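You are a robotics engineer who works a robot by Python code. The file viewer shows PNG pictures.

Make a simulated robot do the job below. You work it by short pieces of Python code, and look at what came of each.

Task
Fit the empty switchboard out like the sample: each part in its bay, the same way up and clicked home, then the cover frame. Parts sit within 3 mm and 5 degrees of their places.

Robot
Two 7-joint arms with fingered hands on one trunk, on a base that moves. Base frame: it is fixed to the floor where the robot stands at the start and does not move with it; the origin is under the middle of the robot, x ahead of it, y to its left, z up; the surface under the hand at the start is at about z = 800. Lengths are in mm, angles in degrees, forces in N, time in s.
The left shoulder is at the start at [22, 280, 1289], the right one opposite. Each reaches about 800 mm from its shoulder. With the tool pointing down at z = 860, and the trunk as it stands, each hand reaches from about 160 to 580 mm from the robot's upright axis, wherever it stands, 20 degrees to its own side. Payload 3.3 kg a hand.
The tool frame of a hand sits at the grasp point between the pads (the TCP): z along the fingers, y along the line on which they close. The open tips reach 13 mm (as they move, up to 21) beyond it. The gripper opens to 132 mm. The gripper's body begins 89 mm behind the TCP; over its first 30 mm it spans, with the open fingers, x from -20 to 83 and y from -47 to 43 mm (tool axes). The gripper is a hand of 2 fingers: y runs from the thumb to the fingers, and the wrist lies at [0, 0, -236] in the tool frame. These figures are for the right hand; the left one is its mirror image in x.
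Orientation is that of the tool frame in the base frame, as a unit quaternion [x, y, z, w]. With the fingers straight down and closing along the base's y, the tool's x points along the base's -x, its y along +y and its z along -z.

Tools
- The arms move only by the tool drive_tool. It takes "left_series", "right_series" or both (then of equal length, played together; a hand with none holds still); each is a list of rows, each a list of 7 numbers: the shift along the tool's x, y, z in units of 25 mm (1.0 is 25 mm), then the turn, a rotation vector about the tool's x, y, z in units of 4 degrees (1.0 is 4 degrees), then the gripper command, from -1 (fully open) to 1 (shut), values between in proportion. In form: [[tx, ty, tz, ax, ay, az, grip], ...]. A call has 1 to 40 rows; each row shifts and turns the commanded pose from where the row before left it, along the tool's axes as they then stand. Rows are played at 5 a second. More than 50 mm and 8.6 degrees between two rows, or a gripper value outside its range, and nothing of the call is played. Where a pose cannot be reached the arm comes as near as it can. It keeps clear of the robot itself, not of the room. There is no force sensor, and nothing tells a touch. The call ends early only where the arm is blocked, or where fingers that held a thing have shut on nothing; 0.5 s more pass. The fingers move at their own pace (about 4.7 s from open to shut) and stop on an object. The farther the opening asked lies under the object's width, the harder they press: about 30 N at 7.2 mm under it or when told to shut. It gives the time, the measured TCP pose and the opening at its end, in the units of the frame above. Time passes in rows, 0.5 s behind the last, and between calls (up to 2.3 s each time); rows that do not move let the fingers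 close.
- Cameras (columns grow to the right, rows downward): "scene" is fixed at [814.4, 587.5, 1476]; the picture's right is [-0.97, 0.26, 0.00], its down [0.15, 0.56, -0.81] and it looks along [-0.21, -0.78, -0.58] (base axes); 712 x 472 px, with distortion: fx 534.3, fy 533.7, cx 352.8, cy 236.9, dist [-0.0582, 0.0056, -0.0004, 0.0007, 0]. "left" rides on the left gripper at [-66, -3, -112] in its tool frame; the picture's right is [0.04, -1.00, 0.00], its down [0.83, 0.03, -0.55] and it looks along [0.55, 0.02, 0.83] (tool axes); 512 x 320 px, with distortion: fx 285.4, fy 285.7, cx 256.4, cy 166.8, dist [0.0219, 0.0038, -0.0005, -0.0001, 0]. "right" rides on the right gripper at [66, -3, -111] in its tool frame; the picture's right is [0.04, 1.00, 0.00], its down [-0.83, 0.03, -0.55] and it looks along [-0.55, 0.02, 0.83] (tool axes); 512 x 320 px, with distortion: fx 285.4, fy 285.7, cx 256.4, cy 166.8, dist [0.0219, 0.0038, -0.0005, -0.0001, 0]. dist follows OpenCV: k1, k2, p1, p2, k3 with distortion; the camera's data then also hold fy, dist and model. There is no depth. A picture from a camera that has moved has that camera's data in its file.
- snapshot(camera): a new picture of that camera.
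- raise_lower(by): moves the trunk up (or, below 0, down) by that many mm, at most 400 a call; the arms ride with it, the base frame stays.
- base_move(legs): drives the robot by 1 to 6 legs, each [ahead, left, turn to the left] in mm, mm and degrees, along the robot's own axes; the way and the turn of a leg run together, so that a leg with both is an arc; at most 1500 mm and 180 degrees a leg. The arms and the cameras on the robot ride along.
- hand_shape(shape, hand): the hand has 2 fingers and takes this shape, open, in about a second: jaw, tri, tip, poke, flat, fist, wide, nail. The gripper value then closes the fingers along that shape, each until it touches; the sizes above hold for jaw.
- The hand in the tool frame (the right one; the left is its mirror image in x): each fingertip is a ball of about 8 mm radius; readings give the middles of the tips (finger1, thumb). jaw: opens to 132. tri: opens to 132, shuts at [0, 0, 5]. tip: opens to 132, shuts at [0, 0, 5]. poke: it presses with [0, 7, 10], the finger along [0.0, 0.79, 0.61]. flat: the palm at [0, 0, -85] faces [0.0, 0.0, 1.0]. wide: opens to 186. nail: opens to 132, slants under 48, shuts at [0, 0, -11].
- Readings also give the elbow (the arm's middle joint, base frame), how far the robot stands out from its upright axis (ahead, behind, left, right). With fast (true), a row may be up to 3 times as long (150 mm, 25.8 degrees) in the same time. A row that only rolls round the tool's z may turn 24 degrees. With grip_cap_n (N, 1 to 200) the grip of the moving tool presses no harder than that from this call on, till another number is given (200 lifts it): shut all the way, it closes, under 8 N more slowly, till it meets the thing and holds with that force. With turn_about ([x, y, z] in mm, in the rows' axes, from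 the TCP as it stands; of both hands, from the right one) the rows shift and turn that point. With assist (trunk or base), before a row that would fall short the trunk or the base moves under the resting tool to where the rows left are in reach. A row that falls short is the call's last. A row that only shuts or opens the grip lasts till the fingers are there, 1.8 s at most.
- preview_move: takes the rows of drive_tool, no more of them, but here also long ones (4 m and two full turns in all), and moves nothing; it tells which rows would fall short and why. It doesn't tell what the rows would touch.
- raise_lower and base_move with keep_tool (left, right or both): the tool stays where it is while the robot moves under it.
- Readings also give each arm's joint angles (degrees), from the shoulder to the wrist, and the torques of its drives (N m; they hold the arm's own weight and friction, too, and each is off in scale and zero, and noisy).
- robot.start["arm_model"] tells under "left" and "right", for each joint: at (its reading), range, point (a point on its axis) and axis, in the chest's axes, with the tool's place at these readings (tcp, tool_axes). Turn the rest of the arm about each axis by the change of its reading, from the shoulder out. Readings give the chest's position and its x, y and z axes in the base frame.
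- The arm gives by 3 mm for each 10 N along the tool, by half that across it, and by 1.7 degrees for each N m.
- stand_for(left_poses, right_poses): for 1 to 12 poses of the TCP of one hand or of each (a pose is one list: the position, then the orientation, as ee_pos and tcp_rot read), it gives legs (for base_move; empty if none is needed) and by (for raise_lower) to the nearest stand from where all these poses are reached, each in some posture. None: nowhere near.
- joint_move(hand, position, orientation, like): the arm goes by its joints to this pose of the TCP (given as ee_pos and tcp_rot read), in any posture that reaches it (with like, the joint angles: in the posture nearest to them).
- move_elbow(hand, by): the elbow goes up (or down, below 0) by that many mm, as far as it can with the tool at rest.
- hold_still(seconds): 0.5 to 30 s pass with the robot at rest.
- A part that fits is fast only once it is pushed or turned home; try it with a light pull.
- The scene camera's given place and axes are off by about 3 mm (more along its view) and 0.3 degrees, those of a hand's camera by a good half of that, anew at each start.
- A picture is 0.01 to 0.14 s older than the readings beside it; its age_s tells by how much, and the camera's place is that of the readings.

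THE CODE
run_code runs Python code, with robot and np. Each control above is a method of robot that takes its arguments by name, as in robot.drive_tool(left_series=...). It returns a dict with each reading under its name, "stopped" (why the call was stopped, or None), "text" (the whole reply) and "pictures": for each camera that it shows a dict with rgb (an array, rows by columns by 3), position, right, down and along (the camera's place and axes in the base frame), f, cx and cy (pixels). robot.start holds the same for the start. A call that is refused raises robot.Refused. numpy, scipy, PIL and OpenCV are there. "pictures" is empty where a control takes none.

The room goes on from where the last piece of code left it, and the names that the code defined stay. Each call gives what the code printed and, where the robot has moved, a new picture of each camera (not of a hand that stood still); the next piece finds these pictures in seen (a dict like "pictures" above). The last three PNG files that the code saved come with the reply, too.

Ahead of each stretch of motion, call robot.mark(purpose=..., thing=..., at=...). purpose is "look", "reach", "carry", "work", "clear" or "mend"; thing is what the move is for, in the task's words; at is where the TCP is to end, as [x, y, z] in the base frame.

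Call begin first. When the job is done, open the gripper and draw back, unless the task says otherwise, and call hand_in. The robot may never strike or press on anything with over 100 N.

Request:
begin()

```text
The code runs in /workdir/runs/start0.
time: 0.0
left_ee_pos: [402.4, 81.0, 1047.6]
left_tcp_rot: [0.0, 1.0, 0.001, 0.0]
left_grip_width: 132.0
left_shape: jaw
left_fingertips: [[-0.2, 74.1, 4.7], [-0.3, -75.4, 5.4]]
left_joint angles: [115.2, 0.8, -113.3, 85.5, -69.0, 26.3, -95.4]
left_joint torques: [12.91, 1.78, 3.79, -2.34, 0.02, -0.01, 0.0]
left_elbow: [293.5, 259.5, 1400.2]
right_ee_pos: [352.0, -299.0, 1130.7]
right_tcp_rot: [0.0, 1.0, 0.0, -0.001]
right_grip_width: 132.0
right_shape: jaw
right_fingertips: [[-0.1, 73.8, 4.7], [-0.9, -73.7, 4.6]]
right_joint angles: [131.4, 41.2, -112.6, 113.3, -83.7, 29.6, 67.6]
right_joint torques: [11.05, -2.67, 6.38, -2.5, -0.03, -0.1, 0.04]
right_elbow: [207.6, -453.4, 1435.2]
trunk travel left (down, up): [-570.0, 191.0]
robot x, y, heading: [-2.0, -1.0, -0.0]
stands out: [493.0, 280.0, 340.0, 523.0]
chest position: [6.7, -1.3, 1287.4]
chest axes: [[0.9999, 0.0, -0.0118], [0.0, 1.0, 0.0012], [0.0118, -0.0012, 0.9999]]
at 0 s; pictures: scene, right, left
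```

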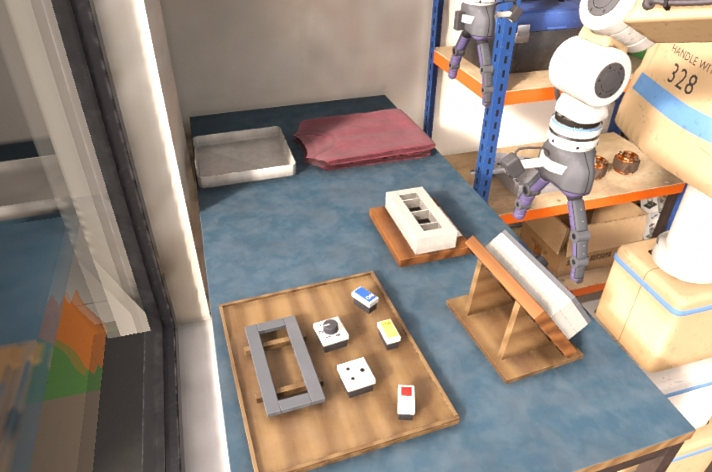

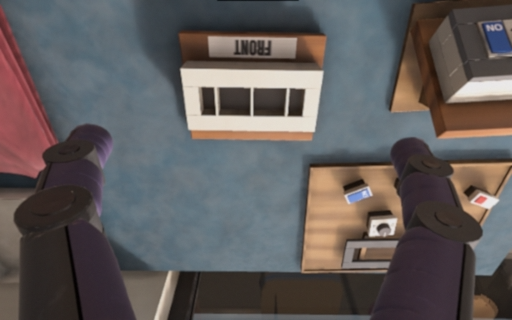

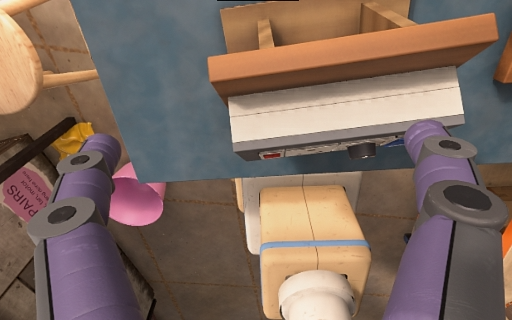

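```python
import cv2, json
from PIL import Image
from scipy.spatial.transform import Rotation as R
print(robot.start.keys())
print(robot.start['arm_model'])
P=robot.start['pictures']
for k,v in P.items():
    print(k,{a:b for a,b in v.items() if a!='rgb'})
def crop(p,box,s,name):
    im=Image.fromarray(p['rgb']).crop(box)
    im=im.resize((int(im.width*s),int(im.height*s)),Image.BICUBIC); im.save(name)
crop(P['scene'],(210,250,480,472),5,'a.png')
crop(P['scene'],(350,170,610,400),5,'b.png')
crop(P['right'],(150,0,512,290),4,'c.png')
```

```text
dict_keys(['stopped', 'text', 'time', 'left_ee_pos', 'left_tcp_rot', 'left_grip_width', 'left_shape', 'left_fingertips', 'left_joint angles', 'left_joint torques', 'left_elbow', 'right_ee_pos', 'right_tcp_rot', 'right_grip_width', 'right_shape', 'right_fingertips', 'right_joint angles', 'right_joint torques', 'right_elbow', 'trunk travel left (down, up)', 'robot x, y, heading', 'stands out', 'chest position', 'chest axes', 'pictures', 'arm_model'])
{'left': {'at': [115.24, 0.76, -113.35, 85.54, -68.96, 26.3, -95.42], 'range': [[-66.0, 170.0], [-23.0, 147.0], [-147.0, 147.0], [2.0, 144.0], [-84.0, 84.0], [-115.0, 115.0], [-172.0, 172.0]], 'point': [[15.1, 215.7, 0.7], [15.1, 281.8, 0.6], [94.0, 283.0, 38.1], [283.1, 259.8, 115.8], [357.9, 81.1, 65.9], [390.1, 84.0, 2.9], [390.8, 83.9, -52.1]], 'axis': [[0.0, -1.0, 0.0012], [-0.4298, 0.0011, 0.9029], [-0.9029, -0.0138, -0.4297], [0.3899, 0.3952, -0.8318], [-0.886, -0.0852, -0.4558], [-0.0943, 0.9955, -0.0029], [-0.0145, 0.0015, 0.9999]], 'slides': [False, False, False, False, False, False, False], 'tcp': [393.5, 83.6, -233.4], 'tool_axes': [[-0.9999, 0.0002, -0.0145], [0.0002, 1.0, -0.0015], [0.0145, -0.0015, -0.9999]]}, 'right': {'at': [131.41, 41.21, -112.56, 113.25, -83.72, 29.58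, 67.64], 'range': [[-66.0, 170.0], [-23.0, 147.0], [-147.0, 147.0], [2.0, 144.0], [-84.0, 84.0], [-115.0, 115.0], [-172.0, 172.0]], 'point': [[15.1, -212.6, 1.2], [15.1, -278.6, 1.3], [64.2, -336.1, 45.0], [198.9, -450.6, 150.3], [306.6, -282.1, 146.7], [339.8, -295.5, 85.7], [340.6, -295.6, 30.7]], 'axis': [[0.0, -1.0, 0.0012], [0.6642, -0.0009, -0.7475], [0.5624, -0.6582, 0.5005], [-0.4245, 0.2897, 0.8578], [0.7968, -0.3304, 0.5059], [0.3809, 0.9246, 0.0038], [0.0145, -0.0019, -0.9999]], 'slides': [False, False, False, False, False, False, False], 'tcp': [343.3, -296.0, -150.7], 'tool_axes': [[-0.9999, 0.0005, -0.0145], [0.0006, 1.0, -0.0018], [0.0145, -0.0019, -0.9999]]}}
scene {'position': array([ 814.4,  587.5, 1476. ]), 'right': array([-0.9665,  0.2568,  0.    ]), 'down': array([ 0.15  ,  0.5644, -0.8118]), 'along': array([-0.2085, -0.7846, -0.584 ]), 'f': 534.3, 'cx': 352.8, 'cy': 236.9, 'fy': 533.7, 'dist': array([-0.0582,  0.0056, -0.0004,  0.0007,  0.    ]), 'model': 'radial', 'age_s': 0.037}
right {'position': array([ 285.7, -301.2, 1243.2]), 'right': array([-4.000e-02,  9.992e-01,  4.000e-04]), 'down': array([0.8338, 0.0332, 0.5511]), 'along': array([ 0.5507,  0.0224, -0.8344]), 'f': 285.4, 'cx': 256.4, 'cy': 166.8, 'fy': 285.7, 'dist': array([ 0.0219,  0.0038, -0.0005, -0.0001,  0.    ]), 'model': 'radial', 'age_s': 0.04}
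left {'position': array([ 467.5,   77.5, 1158.3]), 'right': array([-3.880e-02, -9.993e-01,  9.000e-04]), 'down': array([-0.8323,  0.0329,  0.5534]), 'along': array([-0.5531,  0.0208, -0.8329]), 'f': 285.4, 'cx': 256.4, 'cy': 166.8, 'fy': 285.7, 'dist': array([ 0.0219,  0.0038, -0.0005, -0.0001,  0.    ]), 'model': 'radial', 'age_s': 0.029}
at 0 s; pictures: a.png, b.png, c.png
```

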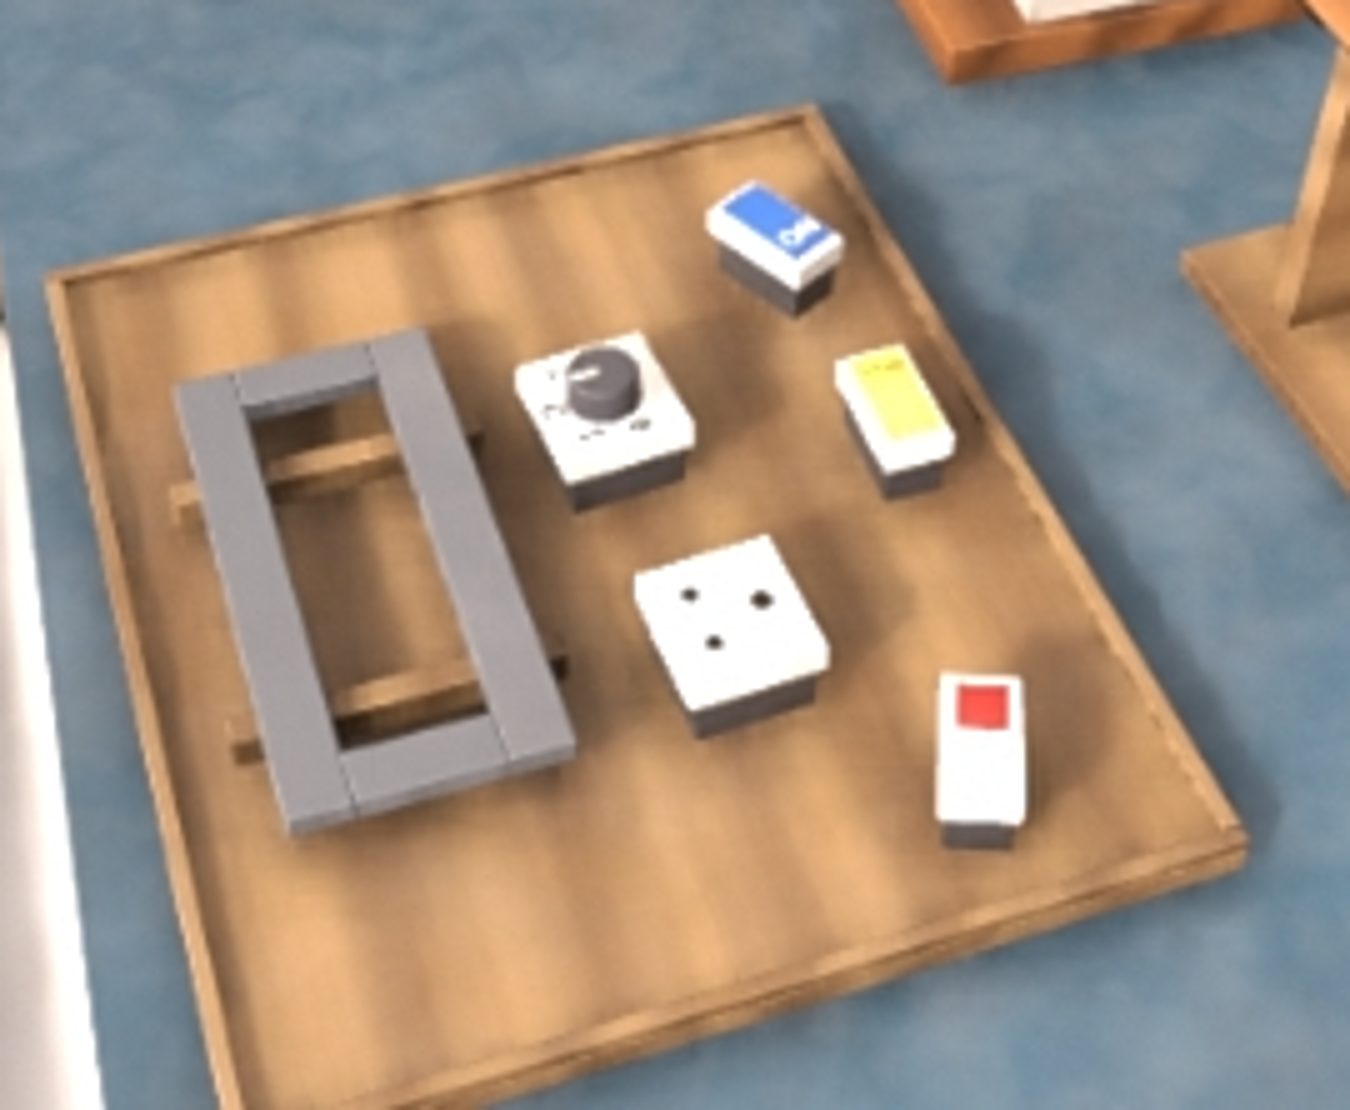

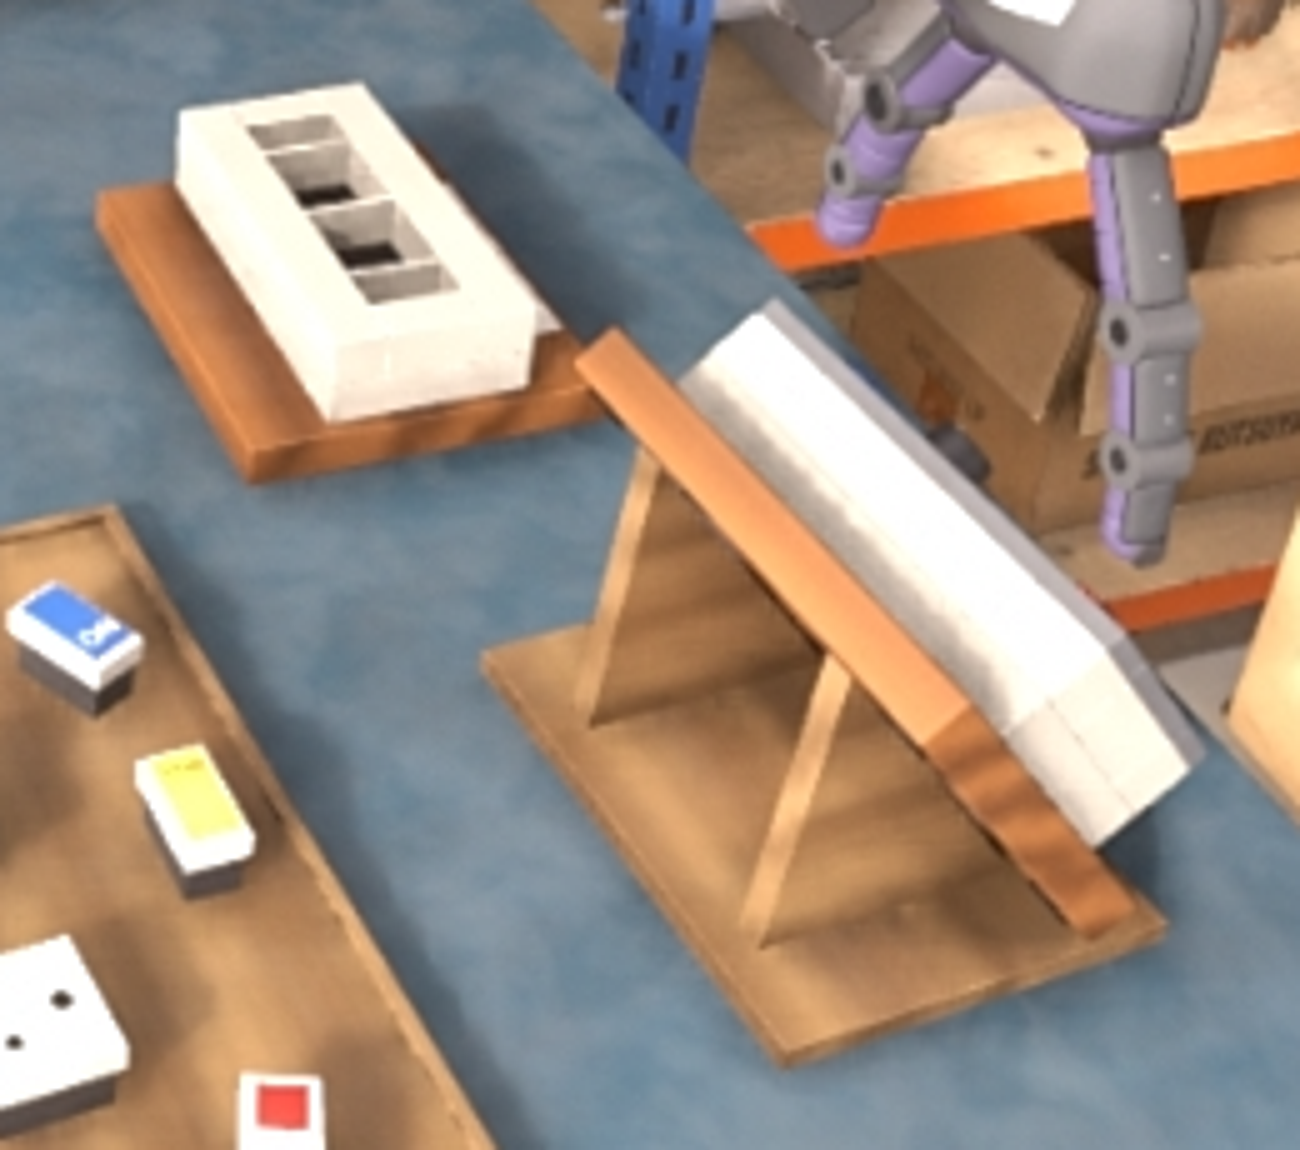

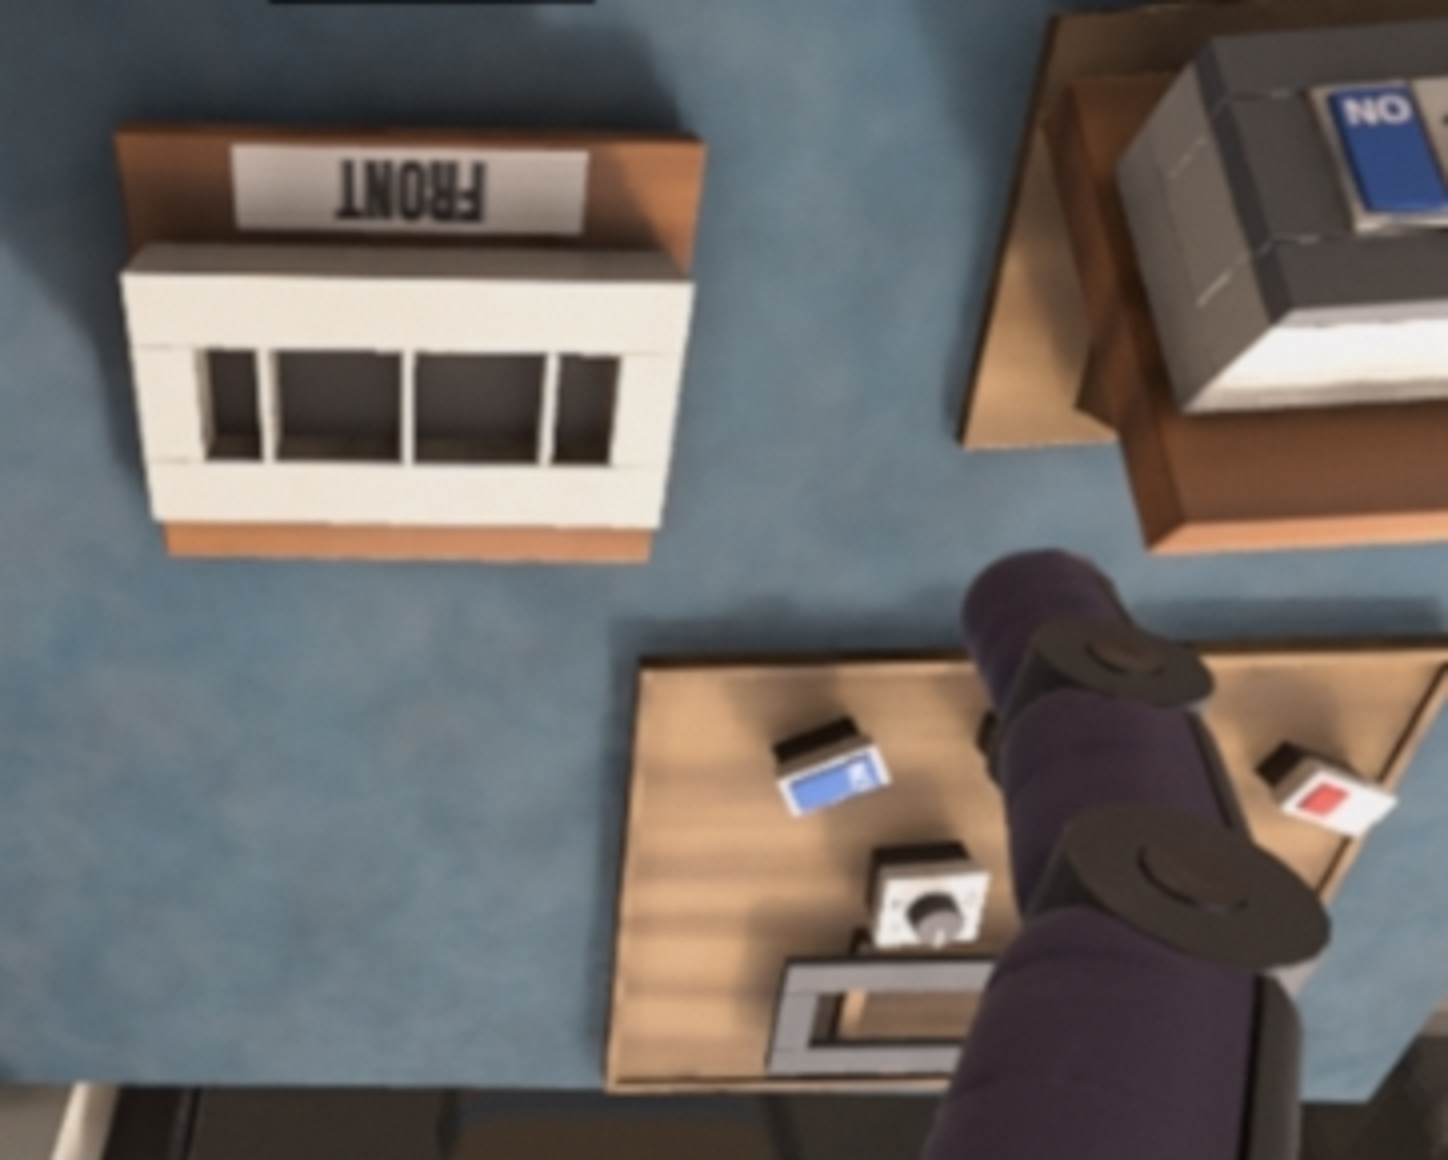

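```python
crop(P['left'],(210,90,480,190),6,'a.png')
crop(P['right'],(420,0,512,110),10,'b.png')
def ray(p,u,v):
    K=np.array([[p['f'],0,p['cx']],[0,p.get('fy',p['f']),p['cy']],[0,0,1.]])
    n=cv2.undistortPoints(np.array([[[u,v]]],float),K,np.array(p['dist'],float))[0,0]
    d=np.array(p['right'])*n[0]+np.array(p['down'])*n[1]+np.array(p['along'])
    return np.array(p['position'],float),d/np.linalg.norm(d)
def onz(p,u,v,z):
    o,d=ray(p,u,v); return o+d*(z-o[2])/d[2]
def proj(p,X):
    X=np.atleast_2d(np.array(X,float))-np.array(p['position'])
    M=np.array([p['right'],p['down'],p['along']])
    K=np.array([[p['f'],0,p['cx']],[0,p.get('fy',p['f']),p['cy']],[0,0,1.]])
    return cv2.projectPoints(X@M.T,np.zeros(3),np.zeros(3),K,np.array(p['dist'],float))[0][:,0]
def tri(*obs):
    A=np.zeros((3,3));b=np.zeros(3);rs=[]
    for p,u,v in obs:
        o,d=ray(p,u,v);M=np.eye(3)-np.outer(d,d);A+=M;b+=M@o;rs.append((o,M))
    X=np.linalg.solve(A,b)
    return X.round(1),[round(float(np.linalg.norm(M@(X-o))),1) for o,M in rs]
np.set_printoptions(suppress=True,precision=2)
S=P['scene'];Rr=P['right'];L=P['left']
sa=lambda x,y:(S,210+x/5-.5,250+y/5-.5)
sb=lambda x,y:(S,350+x/5-.5,170+y/5-.5)
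rc=lambda x,y:(Rr,150+x/4-.5,y/4-.5)
for n,a,b in [('box far right',sb(181,110),rc(157,520)),('box near right',sb(362,85),rc(122,275)),('box near left',sb(537,303),rc(694,283)),('box far left',sb(335,344),rc(661,527)),
 ('bay fr',sb(246,126),rc(207,461)),('bay nr',sb(331,114),rc(195,348)),('bay nl',sb(459,289),rc(621,355)),('bay fl',sb(366,305),rc(611,465)),
 ('tray nr',sa(815,104),rc(640,664)),('tray fr',sa(47,275),rc(607,1090)),
 ('blue',sa(775,220),rc(833,785)),('red',sa(983,706),rc(1323,799)),('knob',sa(603,372),rc(937,925)),('frame nr',sa(423,328),rc(788,963)),('frame fr',sa(174,385),rc(772,1073)),
 ('sample top right',sb(778,299),rc(1288,312)),('sampleboard top right',sb(615,328),rc(1185,527))]:
    print(n,tri(a,b))
```

```text
box far right (array([ 477.4, -393.8,  857.7]), [0.4, 0.4])
box near right (array([ 389.3, -397.4,  855.6]), [0.6, 0.6])
box near left (array([ 384.6, -209.8,  859. ]), [0.7, 0.7])
box far left (array([ 473.2, -206.3,  857.7]), [0.0, 0.0])
bay fr (array([ 453.4, -373.8,  857.3]), [0.4, 0.4])
bay nr (array([ 412.5, -375.2,  856.4]), [0.4, 0.4])
bay nl (array([ 409.9, -230.1,  856.7]), [0.6, 0.6])
bay fl (array([ 450.5, -228.5,  856.9]), [1.1, 1.1])
tray nr (array([ 567. , -192.6,  806.7]), [0.1, 0.1])
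tray fr (array([ 868. , -169.3,  808.7]), [1.7, 1.7])
blue (array([ 610.5, -101.6,  834.6]), [1.0, 1.0])
red (array([609.7, 121.4, 834.8]), [0.4, 0.4])
knob (array([688.9, -34.7, 843. ]), [1.0, 1.0])
frame nr (array([740.6, -91.5, 822.8]), [0.9, 0.9])
frame fr (array([827.6, -82.9, 825.3]), [0.8, 0.8])
sample top right (array([363.8, -78.1, 946.3]), [0.3, 0.3])
sampleboard top right (array([425.2, -78.2, 945. ]), [0.0, 0.0])
at 0 s; pictures: a.png, b.png
```

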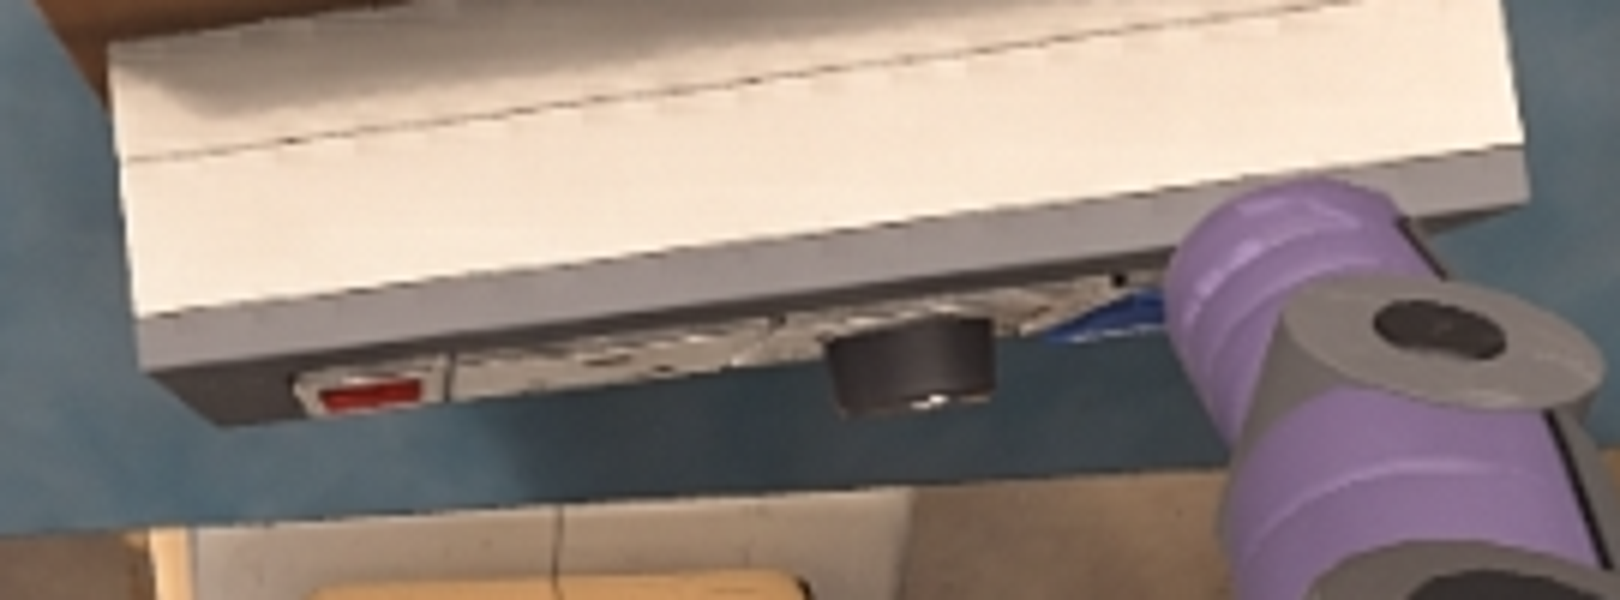

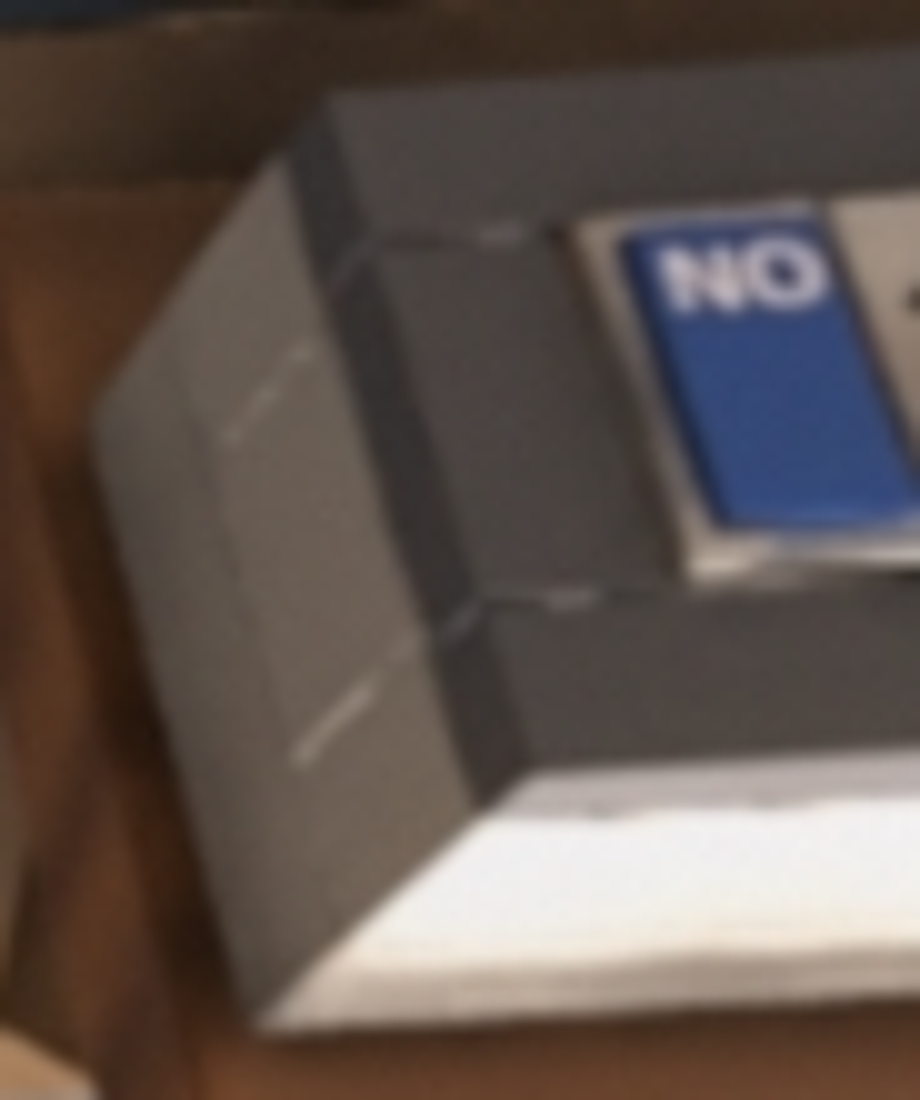

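```python
print('table edge',onz(L,135,184,800),onz(L,500,163,800),onz(S,694,430,800),onz(S,385,96,800))
print('trunk', onz(L,262,187,300),onz(L,345,185,300),onz(L,244,179,200))
crop(S,(560,180,712,472),4,'a.png')
R0=R.from_quat([0,1,0,0])
def ori(psi): return R.from_euler('z',psi,degrees=True)*R0
def pose(p,psi): return list(map(float,p))+list(map(float,ori(psi).as_quat()))
print('socket',onz(S,356,372,834),'yellow',onz(S,388.5,329.5,835),'red',onz(S,405.8,398,834))
for nm,ps in [('blue',[pose([610,-101,830],24),pose([431,-365,860],91)]),
              ('red',[pose([612,130,830],-18),pose([431,-240,860],91)]),
              ('frame',[pose([775,5,820],95),pose([431,-302,860],91)]),
              ('frame2',[pose([775,5,820],-85),pose([431,-302,860],-89)]),
              ('all',[pose([610,-101,830],24),pose([431,-365,860],91),pose([612,130,830],-18),pose([775,5,820],95)])]:
    for h in ['left','right']:
        try:
            r=robot.stand_for(**{h+'_poses':ps}); print(nm,h,r['text'])
        except Exception as e: print(nm,h,e)
```

```text
table edge [204.78 277.27 800.  ] [ 221.97 -271.86  800.  ] [213.32 279.22 800.  ] [  252.33 -1096.15   800.  ]
trunk [-195.03   81.3   300.  ] [-197.76 -231.08  300.  ] [-227.51  155.2   200.  ]
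socket [671.32  67.93 834.  ] yellow [595.97  -4.11 835.  ] red [613.95 133.32 834.  ]
blue left legs: [[75.0, -225.0, 0.0], [0.0, 0.0, -30.0]]
by: -100.0
blue right legs: [[0.0, 0.0, 30.0]]
by: -200.0
red left legs: [[75.0, -75.0, 0.0], [0.0, 0.0, -30.0]]
by: -100.0
red right legs: [[0.0, 0.0, 60.0]]
by: -100.0
frame left legs: [[75.0, -150.0, 0.0], [0.0, 0.0, -60.0]]
by: -200.0
frame right legs: [[75.0, -75.0, 0.0], [0.0, 0.0, 90.0]]
by: -100.0
frame2 left legs: [[75.0, -150.0, 0.0], [0.0, 0.0, -60.0]]
by: -200.0
frame2 right legs: [[75.0, -75.0, 0.0], [0.0, 0.0, 90.0]]
by: 0.0
all left legs: [[75.0, -75.0, 0.0], [0.0, 0.0, -60.0]]
by: -100.0
all right legs: [[75.0, -75.0, 0.0], [0.0, 0.0, 90.0]]
by: -100.0
at 0 s; pictures: scene, a.png
```

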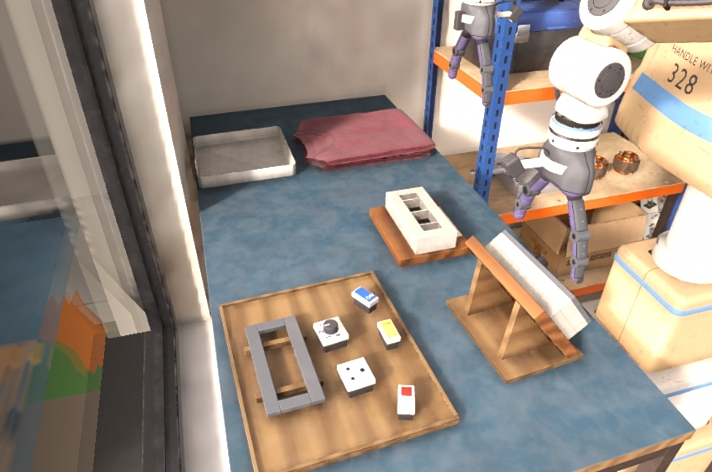

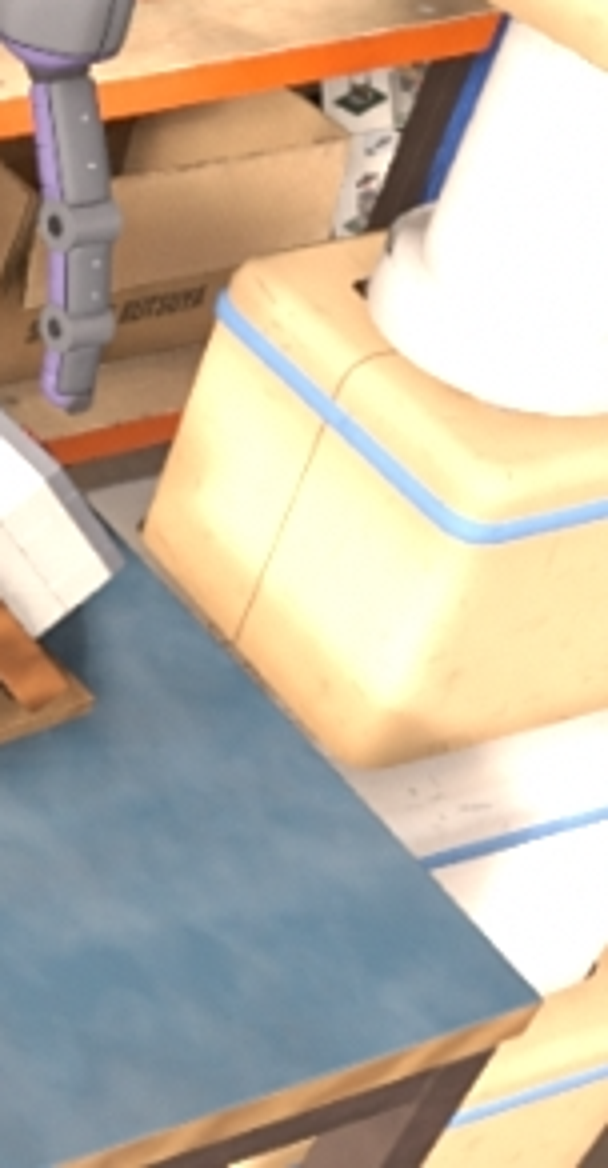

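```python
print('stripe RF',tri((S,615,255),(L,369,244)))
print('stripe LF',tri((S,679,314),(L,263,250)))
print('stripe mid',tri((S,643,283),(L,315,244)))
print('block bottom LF',tri((S,650,371),(L,262,187)))
for z in (60,100,150):
    print('low beam',z,onz(S,578,292,z),onz(S,603,285,z))
for y in (-600,-700,-800):
    for (u,v) in [(484,190),(506,10),(500,218),(680,190),(505,98),(553,92),(578,292)]:
        o,d=ray(S,u,v); print(y,(u,v),o+d*(y-o[1])/d[1])
    for (u,v) in [(503,200),(510,270)]:
        o,d=ray(L,u,v); print(y,'L',(u,v),o+d*(y-o[1])/d[1])
crop(L,(0,100,512,320),3,'a.png')
crop(S,(400,0,712,320),4,'b.png')
```

```text
stripe RF (array([  70.5, -104.8,  813. ]), [2.0, 2.0])
stripe LF (array([ 73.3,  81.3, 820.4]), [3.9, 3.9])
stripe mid (array([ 79.8,  -9.1, 818.3]), [2.0, 2.0])
block bottom LF (array([ 79.3,  80.3, 660.8]), [3.3, 3.3])
low beam 60 [-465.29 -717.47   60.  ] [-590.53 -727.58   60.  ]
low beam 100 [-429.14 -680.61  100.  ] [-550.84 -690.43  100.  ]
low beam 150 [-383.95 -634.53  150.  ] [-501.23 -644.    150.  ]
-600 (484, 190) [ 106.22 -600.    686.84]
-600 (506, 10) [ 124.05 -600.   1184.72]
-600 (500, 218) [  35.6  -600.    577.38]
-600 (680, 190) [-640.54 -600.    576.02]
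-600 (505, 98) [  88.16 -600.    963.  ]
-600 (553, 92) [ -54.06 -600.    966.97]
-600 (578, 292) [-350.09 -600.    187.46]
-600 L (503, 200) [ -92.85 -600.    526.09]
-600 L (510, 270) [-246.23 -600.    643.13]
-700 (484, 190) [  46.58 -700.    620.39]
-700 (506, 10) [  65.91 -700.   1160.2 ]
-700 (500, 218) [ -29.99 -700.    501.71]
-700 (680, 190) [-763.07 -700.    500.24]
-700 (505, 98) [  27.  -700.   919.8]
-700 (553, 92) [-127.19 -700.    924.1 ]
-700 (578, 292) [-448.16 -700.     78.96]
-700 L (503, 200) [-175.55 -700.    432.77]
-700 L (510, 270) [-351.58 -700.    567.09]
-800 (484, 190) [ -13.06 -800.    553.93]
-800 (506, 10) [   7.78 -800.   1135.67]
-800 (500, 218) [ -95.57 -800.    426.03]
-800 (680, 190) [-885.59 -800.    424.45]
-800 (505, 98) [ -34.15 -800.    876.61]
-800 (553, 92) [-200.32 -800.    881.23]
-800 (578, 292) [-546.22 -800.    -29.55]
-800 L (503, 200) [-258.26 -800.    339.45]
-800 L (510, 270) [-456.93 -800.    491.05]
at 0 s; pictures: a.png, b.png
```

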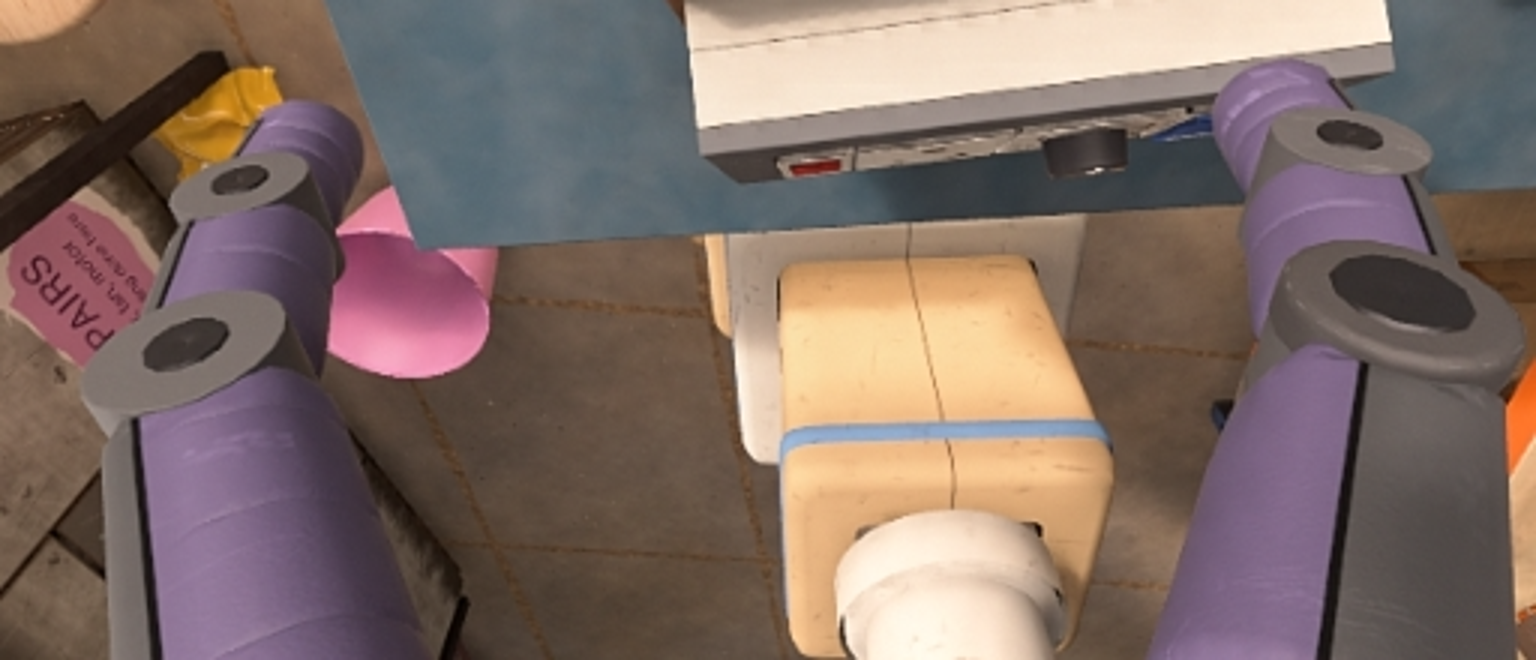

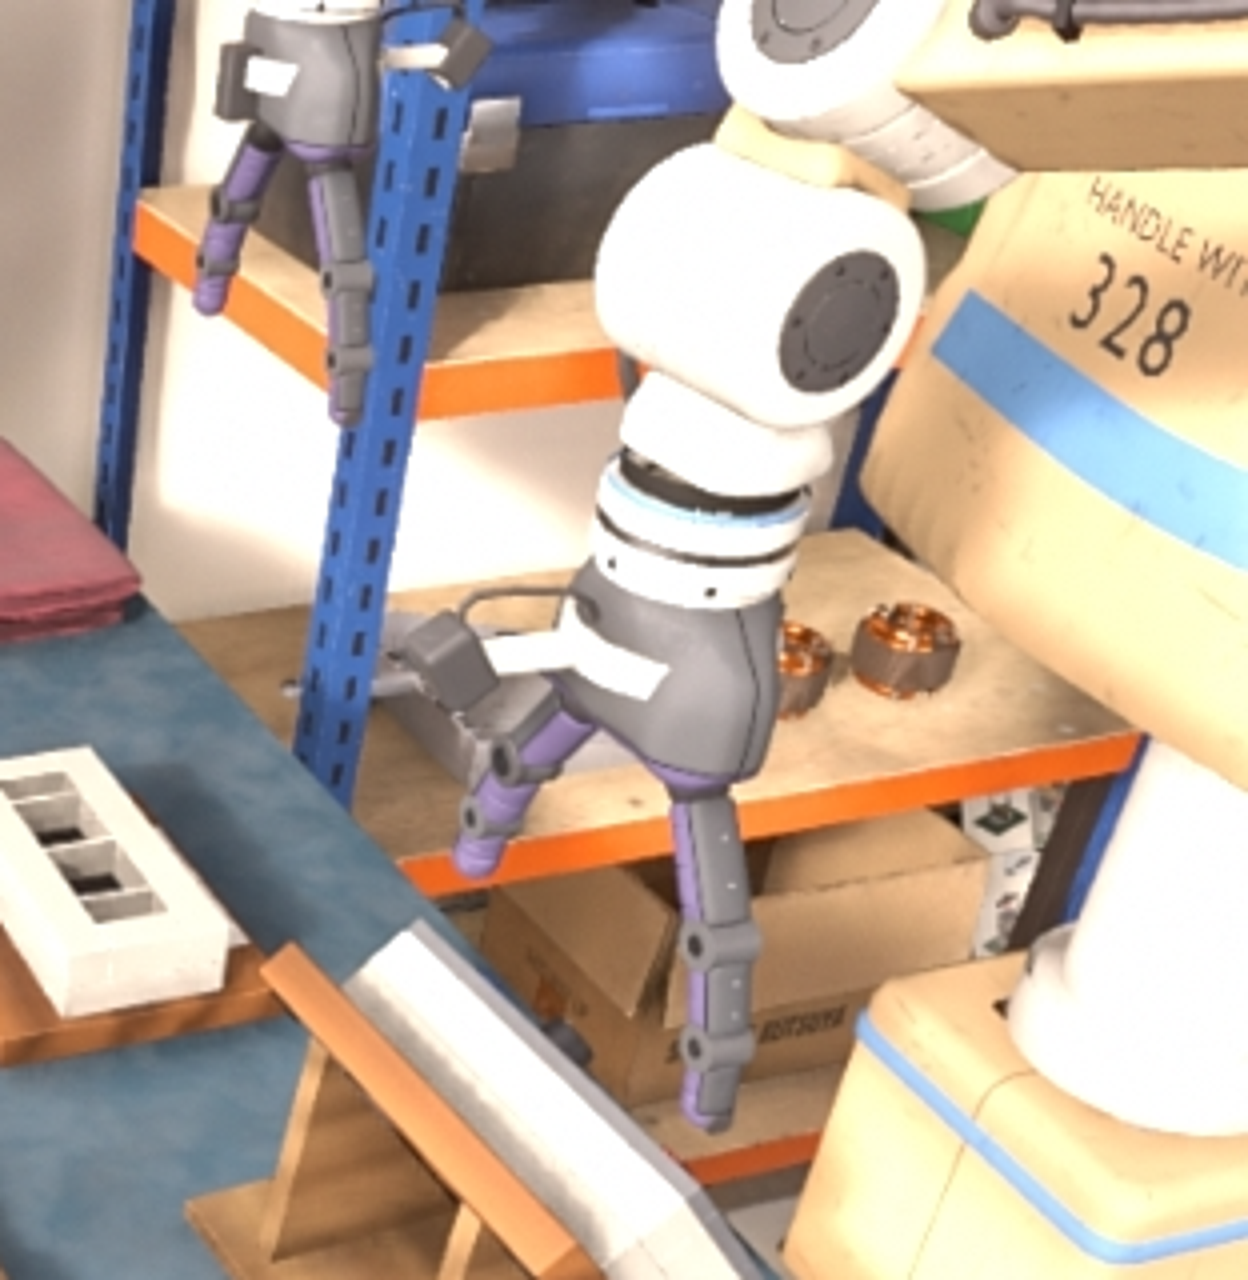

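```python
from scipy.optimize import least_squares
AM=robot.start['arm_model']
def fk(h,q):
    m=AM[h];Rm=np.eye(3);t=np.zeros(3);pts=[]
    for i in range(7):
        p=np.array(m['point'][i]);a=np.array(m['axis'][i]);a=a/np.linalg.norm(a)
        pts.append(Rm@p+t)
        Ri=R.from_rotvec(a*np.radians(q[i]-m['at'][i])).as_matrix()
        t=t+Rm@(p-Ri@p);Rm=Rm@Ri
    return Rm@np.array(m['tcp'])+t,Rm@np.array(m['tool_axes']).T,pts
def ik(h,st,p,Ro,q0=None):
    bx,by,hd,dz=st
    C=R.from_euler('z',hd,degrees=True).as_matrix()
    c=np.array([bx,by,0])+C@np.array([8.7,0,1287.4+dz]);C=C@np.array(robot.start['chest axes']).T
    pl=C.T@(np.array(p)-c);Rl=C.T@Ro.as_matrix()
    rg=np.array(AM[h]['range']);mid=rg.mean(1);hw=(rg[:,1]-rg[:,0])/2
    def f(q):
        a,b,_=fk(h,q)
        return np.r_[a-pl,300*R.from_matrix(b.T@Rl).as_rotvec(),1.0*((q-mid)/hw)**5]
    q0=np.clip(AM[h]['at'] if q0 is None else q0,rg[:,0]+1,rg[:,1]-1)
    s=least_squares(f,q0,bounds=(rg[:,0],rg[:,1]),max_nfev=150)
    return s.x,np.linalg.norm(s.fun[:6]),c+C@fk(h,s.x)[2][3]
print(onz(L,266,319,835))
T=[('blue',[610,-101,830],24),('knob',[688,-35,830],5),('sock',[671,68,830],5),('red',[614,133,830],-18),('frame',[775,5,820],95),('bay1',[431,-240,860],91),('bay4',[431,-365,860],91),('over',[520,-150,980],50)]
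for h,st in [('left',(60,-75,-65,-100)),('left',(60,-75,-70,0)),('right',(60,-100,85,-50))]:
    print(h,st)
    for n,p,ps in T:
        q,e,el=ik(h,st,p,ori(ps));print('  ',n,q.round(0),round(e,1),el.round(0))
for p,ps in [([290,-130,1060],40),([290,-150,1100],40),([260,-150,1100],40)]:
    q,e,el=ik('right',(-2,-1,0,0),p,ori(ps));print(q.round(0),round(e,1),el.round(0))
```

```text
[-128.69   80.37  835.  ]
left (60, -75, -65, -100)
   blue [ 100.   84. -114.  115.  -76.   -5.  -61.] 0.0 [ 610.   92. 1186.]
   knob [-15. 109. -24. 102. -47.  10. -95.] 0.0 [ 598.   96. 1263.]
   sock [  20.  115.  -69.  108.  -39.    9. -107.] 0.0 [ 565.  161. 1283.]
   red [ -10.  125.  -82.  119.    4.    5. -128.] 0.0 [ 568.  101. 1331.]
   frame [  87.   86. -105.   64.  -74.    8.  -41.] 0.0 [ 606.  103. 1178.]
   bay1 [ 108.   39. -121.  126.  -66.   -0.   60.] 0.0 [ 572. -123. 1247.]
   bay4 [ 104.   21. -120.   91.  -65.   12.   46.] 0.0 [ 514. -195. 1241.]
   over [ 149.   63. -136.  136.  -80.   22.   -0.] 0.0 [ 593.   42. 1304.]
left (60, -75, -70, 0)
   blue [ 42.  85. -79. 107. -55. -14. -69.] 0.0 [ 617.   61. 1253.]
   knob [  -1.   93.  -46.   92.  -42.    1. -103.] 0.0 [ 614.   81. 1283.]
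   sock [   0.  103.  -77.   98.  -12.    5. -103.] 0.0 [ 608.   92. 1327.]
   red [  33.  107. -118.  106.   -5.   -1. -136.] 0.0 [ 586.  139. 1335.]
   frame [ 31.  84. -75.  58. -48.  17. -35.] 0.0 [ 615.   63. 1242.]
   bay1 [  84.   45. -116.  119.  -65.  -18.   52.] 0.0 [ 585. -145. 1252.]
   bay4 [  86.   27. -114.   87.  -64.   -3.   41.] 0.0 [ 529. -216. 1256.]
   over [ 125.   77. -131.  139.  -80.   -0.   -0.] 0.0 [ 623.   18. 1322.]
right (60, -100, 85, -50)
   blue [  3. 115. -85. 122.  -7.  -7.  64.] 0.0 [ 614. -126. 1335.]
   knob [ 31. 107. -82. 101. -38.   6.  78.] 0.0 [ 623. -151. 1289.]
   sock [-22.  98. -15.  94. -52.   4.  86.] 0.0 [ 631.  -89. 1256.]
   red [  80.   80. -103.   95.  -67.   -4.  118.] 0.0 [ 627.  -49. 1217.]
   frame [-13.  92. -28.  65. -52.  18. -29.] 0.0 [ 632. -102. 1231.]
   bay1 [  58.  147. -147.  144.  -17.  -25.  -44.] 23.3 [ 492. -327. 1343.]
   bay4 [  50.  147. -147.  129.  -17.   -6.  -49.] 76.0 [ 493. -309. 1374.]
   over [ 77. 147. -78. 144. -84.  15.  34.] 37.3 [ 501. -337. 1298.]
[ 125.   13. -112.  124.  -60.   21.   70.] 0.0 [ 266. -321. 1444.]
[ 132.   18. -111.  125.  -61.   28.   67.] 0.0 [ 242. -346. 1469.]
[ 133.   19. -107.  132.  -61.   27.   74.] 0.0 [ 238. -349. 1472.]
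at 0 s; pictures: none, as the robot has not moved
```

```python
from scipy.interpolate import PchipInterpolator, CubicSpline
from scipy.spatial.transform import Slerp
last=dict(robot.start); LOG=[]
def G(w): return float(np.clip(1-2*w/132.,-1,1))
def cur(h): return np.array(last[h+'_ee_pos'],float),R.from_quat(last[h+'_tcp_rot'])
def ypr(Ro): return (Ro*R0.inv()).as_euler('ZYX',degrees=True)
def show(h='left'):
    p,Ro=cur(h);print('t',last['time'],'stopped',last['stopped'],h,p,'ypr',ypr(Ro),'w',last[h+'_grip_width'],'\n  q',last[h+'_joint angles'],'tq',last[h+'_joint torques'],'tips',last[h+'_fingertips'],'elb',last[h+'_elbow'],'chest',last['chest position'])
CMD={h:cur(h) for h in ('left','right')}
def to_rows(p0,Rs,poses,grips):
    rows=[]
    for (p,Ro),g in zip(poses,grips):
        t=Rs.inv().apply(np.array(p)-p0)/25;a=np.degrees((Rs.inv()*Ro).as_rotvec())/4
        rows.append([float(x) for x in (*t,*a,g)]);p0=np.array(p,float);Rs=Ro
    return rows
def plan(p0,Rs,wps,v=42,w=7.8):
    ps=[np.array(p0,float)]+[np.array(a,float) for a,_ in wps]
    Rl=[Rs]+[ori(b) if np.isscalar(b) else b for _,b in wps]
    d=[max(np.linalg.norm(ps[i+1]-ps[i])/v,np.degrees((Rl[i].inv()*Rl[i+1]).magnitude())/w,1e-3) for i in range(len(wps))]
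    s=np.r_[0,np.cumsum(d)]
    f=PchipInterpolator(s,np.array(ps));sl=Slerp(s,R.concatenate(Rl))
    n=max(1,int(np.ceil(s[-1])))
    while True:
        k=np.arange(n);sp=np.minimum(1,np.minimum((k+1)/2.5,(n-k)/3.));u=np.clip(np.cumsum(sp)/sp.sum()*s[-1],0,s[-1])
        po=[(f(x),sl(x)) for x in u]
        r=np.array(to_rows(ps[0],Rs,po,[0]*n))
        if np.linalg.norm(r[:,:3],axis=1).max()*25<=min(49,v*1.15) and np.linalg.norm(r[:,3:6],axis=1).max()*4<=8.4: return po
        n+=1
def upd(r):
    global last
    last=r;LOG.append(r);return r
def go(h,wps,grip,v=42,w=7.8,preview=False,**kw):
    p0,Rs=CMD[h];po=plan(p0,Rs,wps,v,w)
    rows=to_rows(p0,Rs,po,[grip]*len(po))
    if preview:
        print(len(rows),robot.preview_move(**{h+'_series':rows})['text']);return
    r=upd(robot.drive_tool(**{h+'_series':rows},**kw));CMD[h]=po[-1]
    if r['stopped']: print(r['text']);CMD[h]=cur(h)
    show(h);return r
go('right',[([290,-130,1045],55)],-1,preview=True)
robot.mark(purpose='look',thing='sample switchboard',at=[290,-130,1045])
r=go('right',[([290,-130,1045],55)],-1)
print(r['pictures'].keys())
RS=r['pictures']['right']
crop(RS,(128,40,428,280),5,'a.png')
```

```text
9 every row is in reach
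right fingertips at the last pose, as now bent (base frame): [[229.0, -86.0, 1041.0], [350.0, -171.0, 1041.0]]
t 2.8 stopped None right [ 290.4 -127.9 1045.8] ypr [54.92  0.21 -0.15] w 132.0 
  q [121.5, 12.6, -110.2, 124.3, -62.6, 17.9, 55.8] tq [11.72, 2.01, 6.08, -1.91, -0.1, -0.02, 0.07] tips [[-0.1, 73.8, 4.7], [-0.9, -73.7, 4.6]] elb [275.7, -319.7, 1428.9] chest [7.1, -0.8, 1286.6]
dict_keys([])
Traceback (most recent call last):
  File "code6", line 45, in <module>
    RS=r['pictures']['right']
       ~~~~~~~~~~~~~^^^^^^^^^
KeyError: 'right'
at 3 s; pictures: scene, right
```

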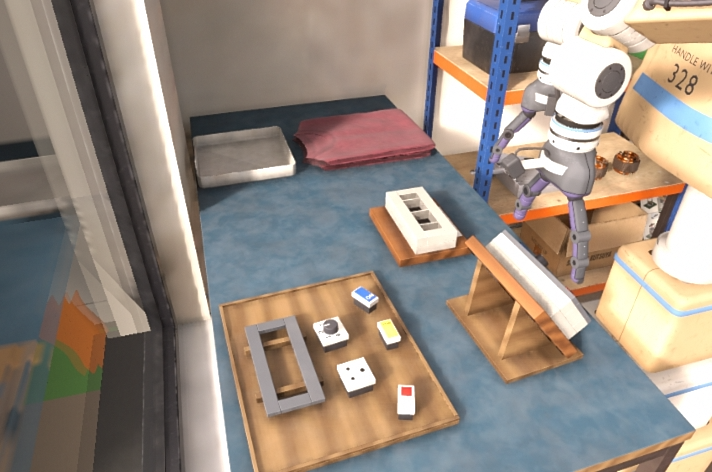

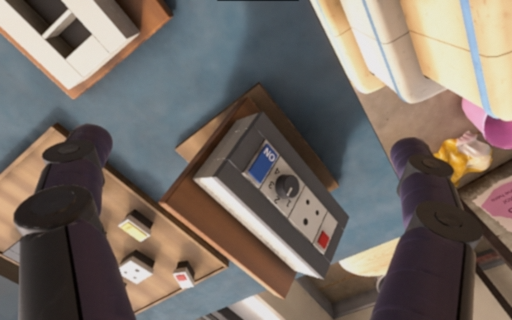

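```python
def snap(c,n=1):
    ps=[robot.snapshot(camera=c)['pictures'][c] for i in range(n)]
    p=dict(ps[0]);p['rgb']=np.mean([x['rgb'].astype(float) for x in ps],0).round().astype(np.uint8);return p
RS=seen['right']
crop(RS,(170,90,370,300),6,'a.png')
def rect(p,o,ex,ey,W,H,s):
    xs=(np.arange(int(W*s))+.5)/s-W/2;ys=(np.arange(int(H*s))+.5)/s-H/2
    X,Y=np.meshgrid(xs,ys)
    Pn=np.array(o,float)+X[...,None]*np.array(ex,float)+Y[...,None]*np.array(ey,float)
    c=(Pn-np.array(p['position']))@np.array([p['right'],p['down'],p['along']]).T
    x=c[...,0]/c[...,2];y=c[...,1]/c[...,2];k1,k2,p1,p2,_=p['dist'];r2=x*x+y*y;k=1+k1*r2+k2*r2*r2
    u=(x*k+2*p1*x*y+p2*(r2+2*x*x))*p['f']+p['cx'];v=(y*k+p1*(r2+2*y*y)+2*p2*x*y)*p['fy']+p['cy']
    return cv2.remap(p['rgb'],u.astype(np.float32),v.astype(np.float32),cv2.INTER_CUBIC)
A=tri((RS,215,176),rc(1288,312));B=tri((RS,264,112),rc(1212,38));C=tri((RS,324,277),(L,233,151));print(A,B,C)
ex=A[0]-C[0];ey=B[0]-A[0];print(np.linalg.norm(ex),np.linalg.norm(ey))
o=(B[0]+C[0])/2;ex/=np.linalg.norm(ex);ey/=np.linalg.norm(ey)
Image.fromarray(rect(RS,o,ex,ey,220,130,6)).save('b.png')
Image.fromarray(rect(S,[700,10,834],[0,-1,0],[-1,0,0],320,280,4)).save('c.png')
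```

```text
(array([363.9, -80.1, 950.7]), [1.4, 1.4]) (array([310.4, -80.1, 875.9]), [1.6, 1.6]) (array([346. , 102.1, 951.3]), [0.7, 0.7])
183.0781527108027 91.96352537827163
at 3 s; pictures: a.png, b.png, c.png
```

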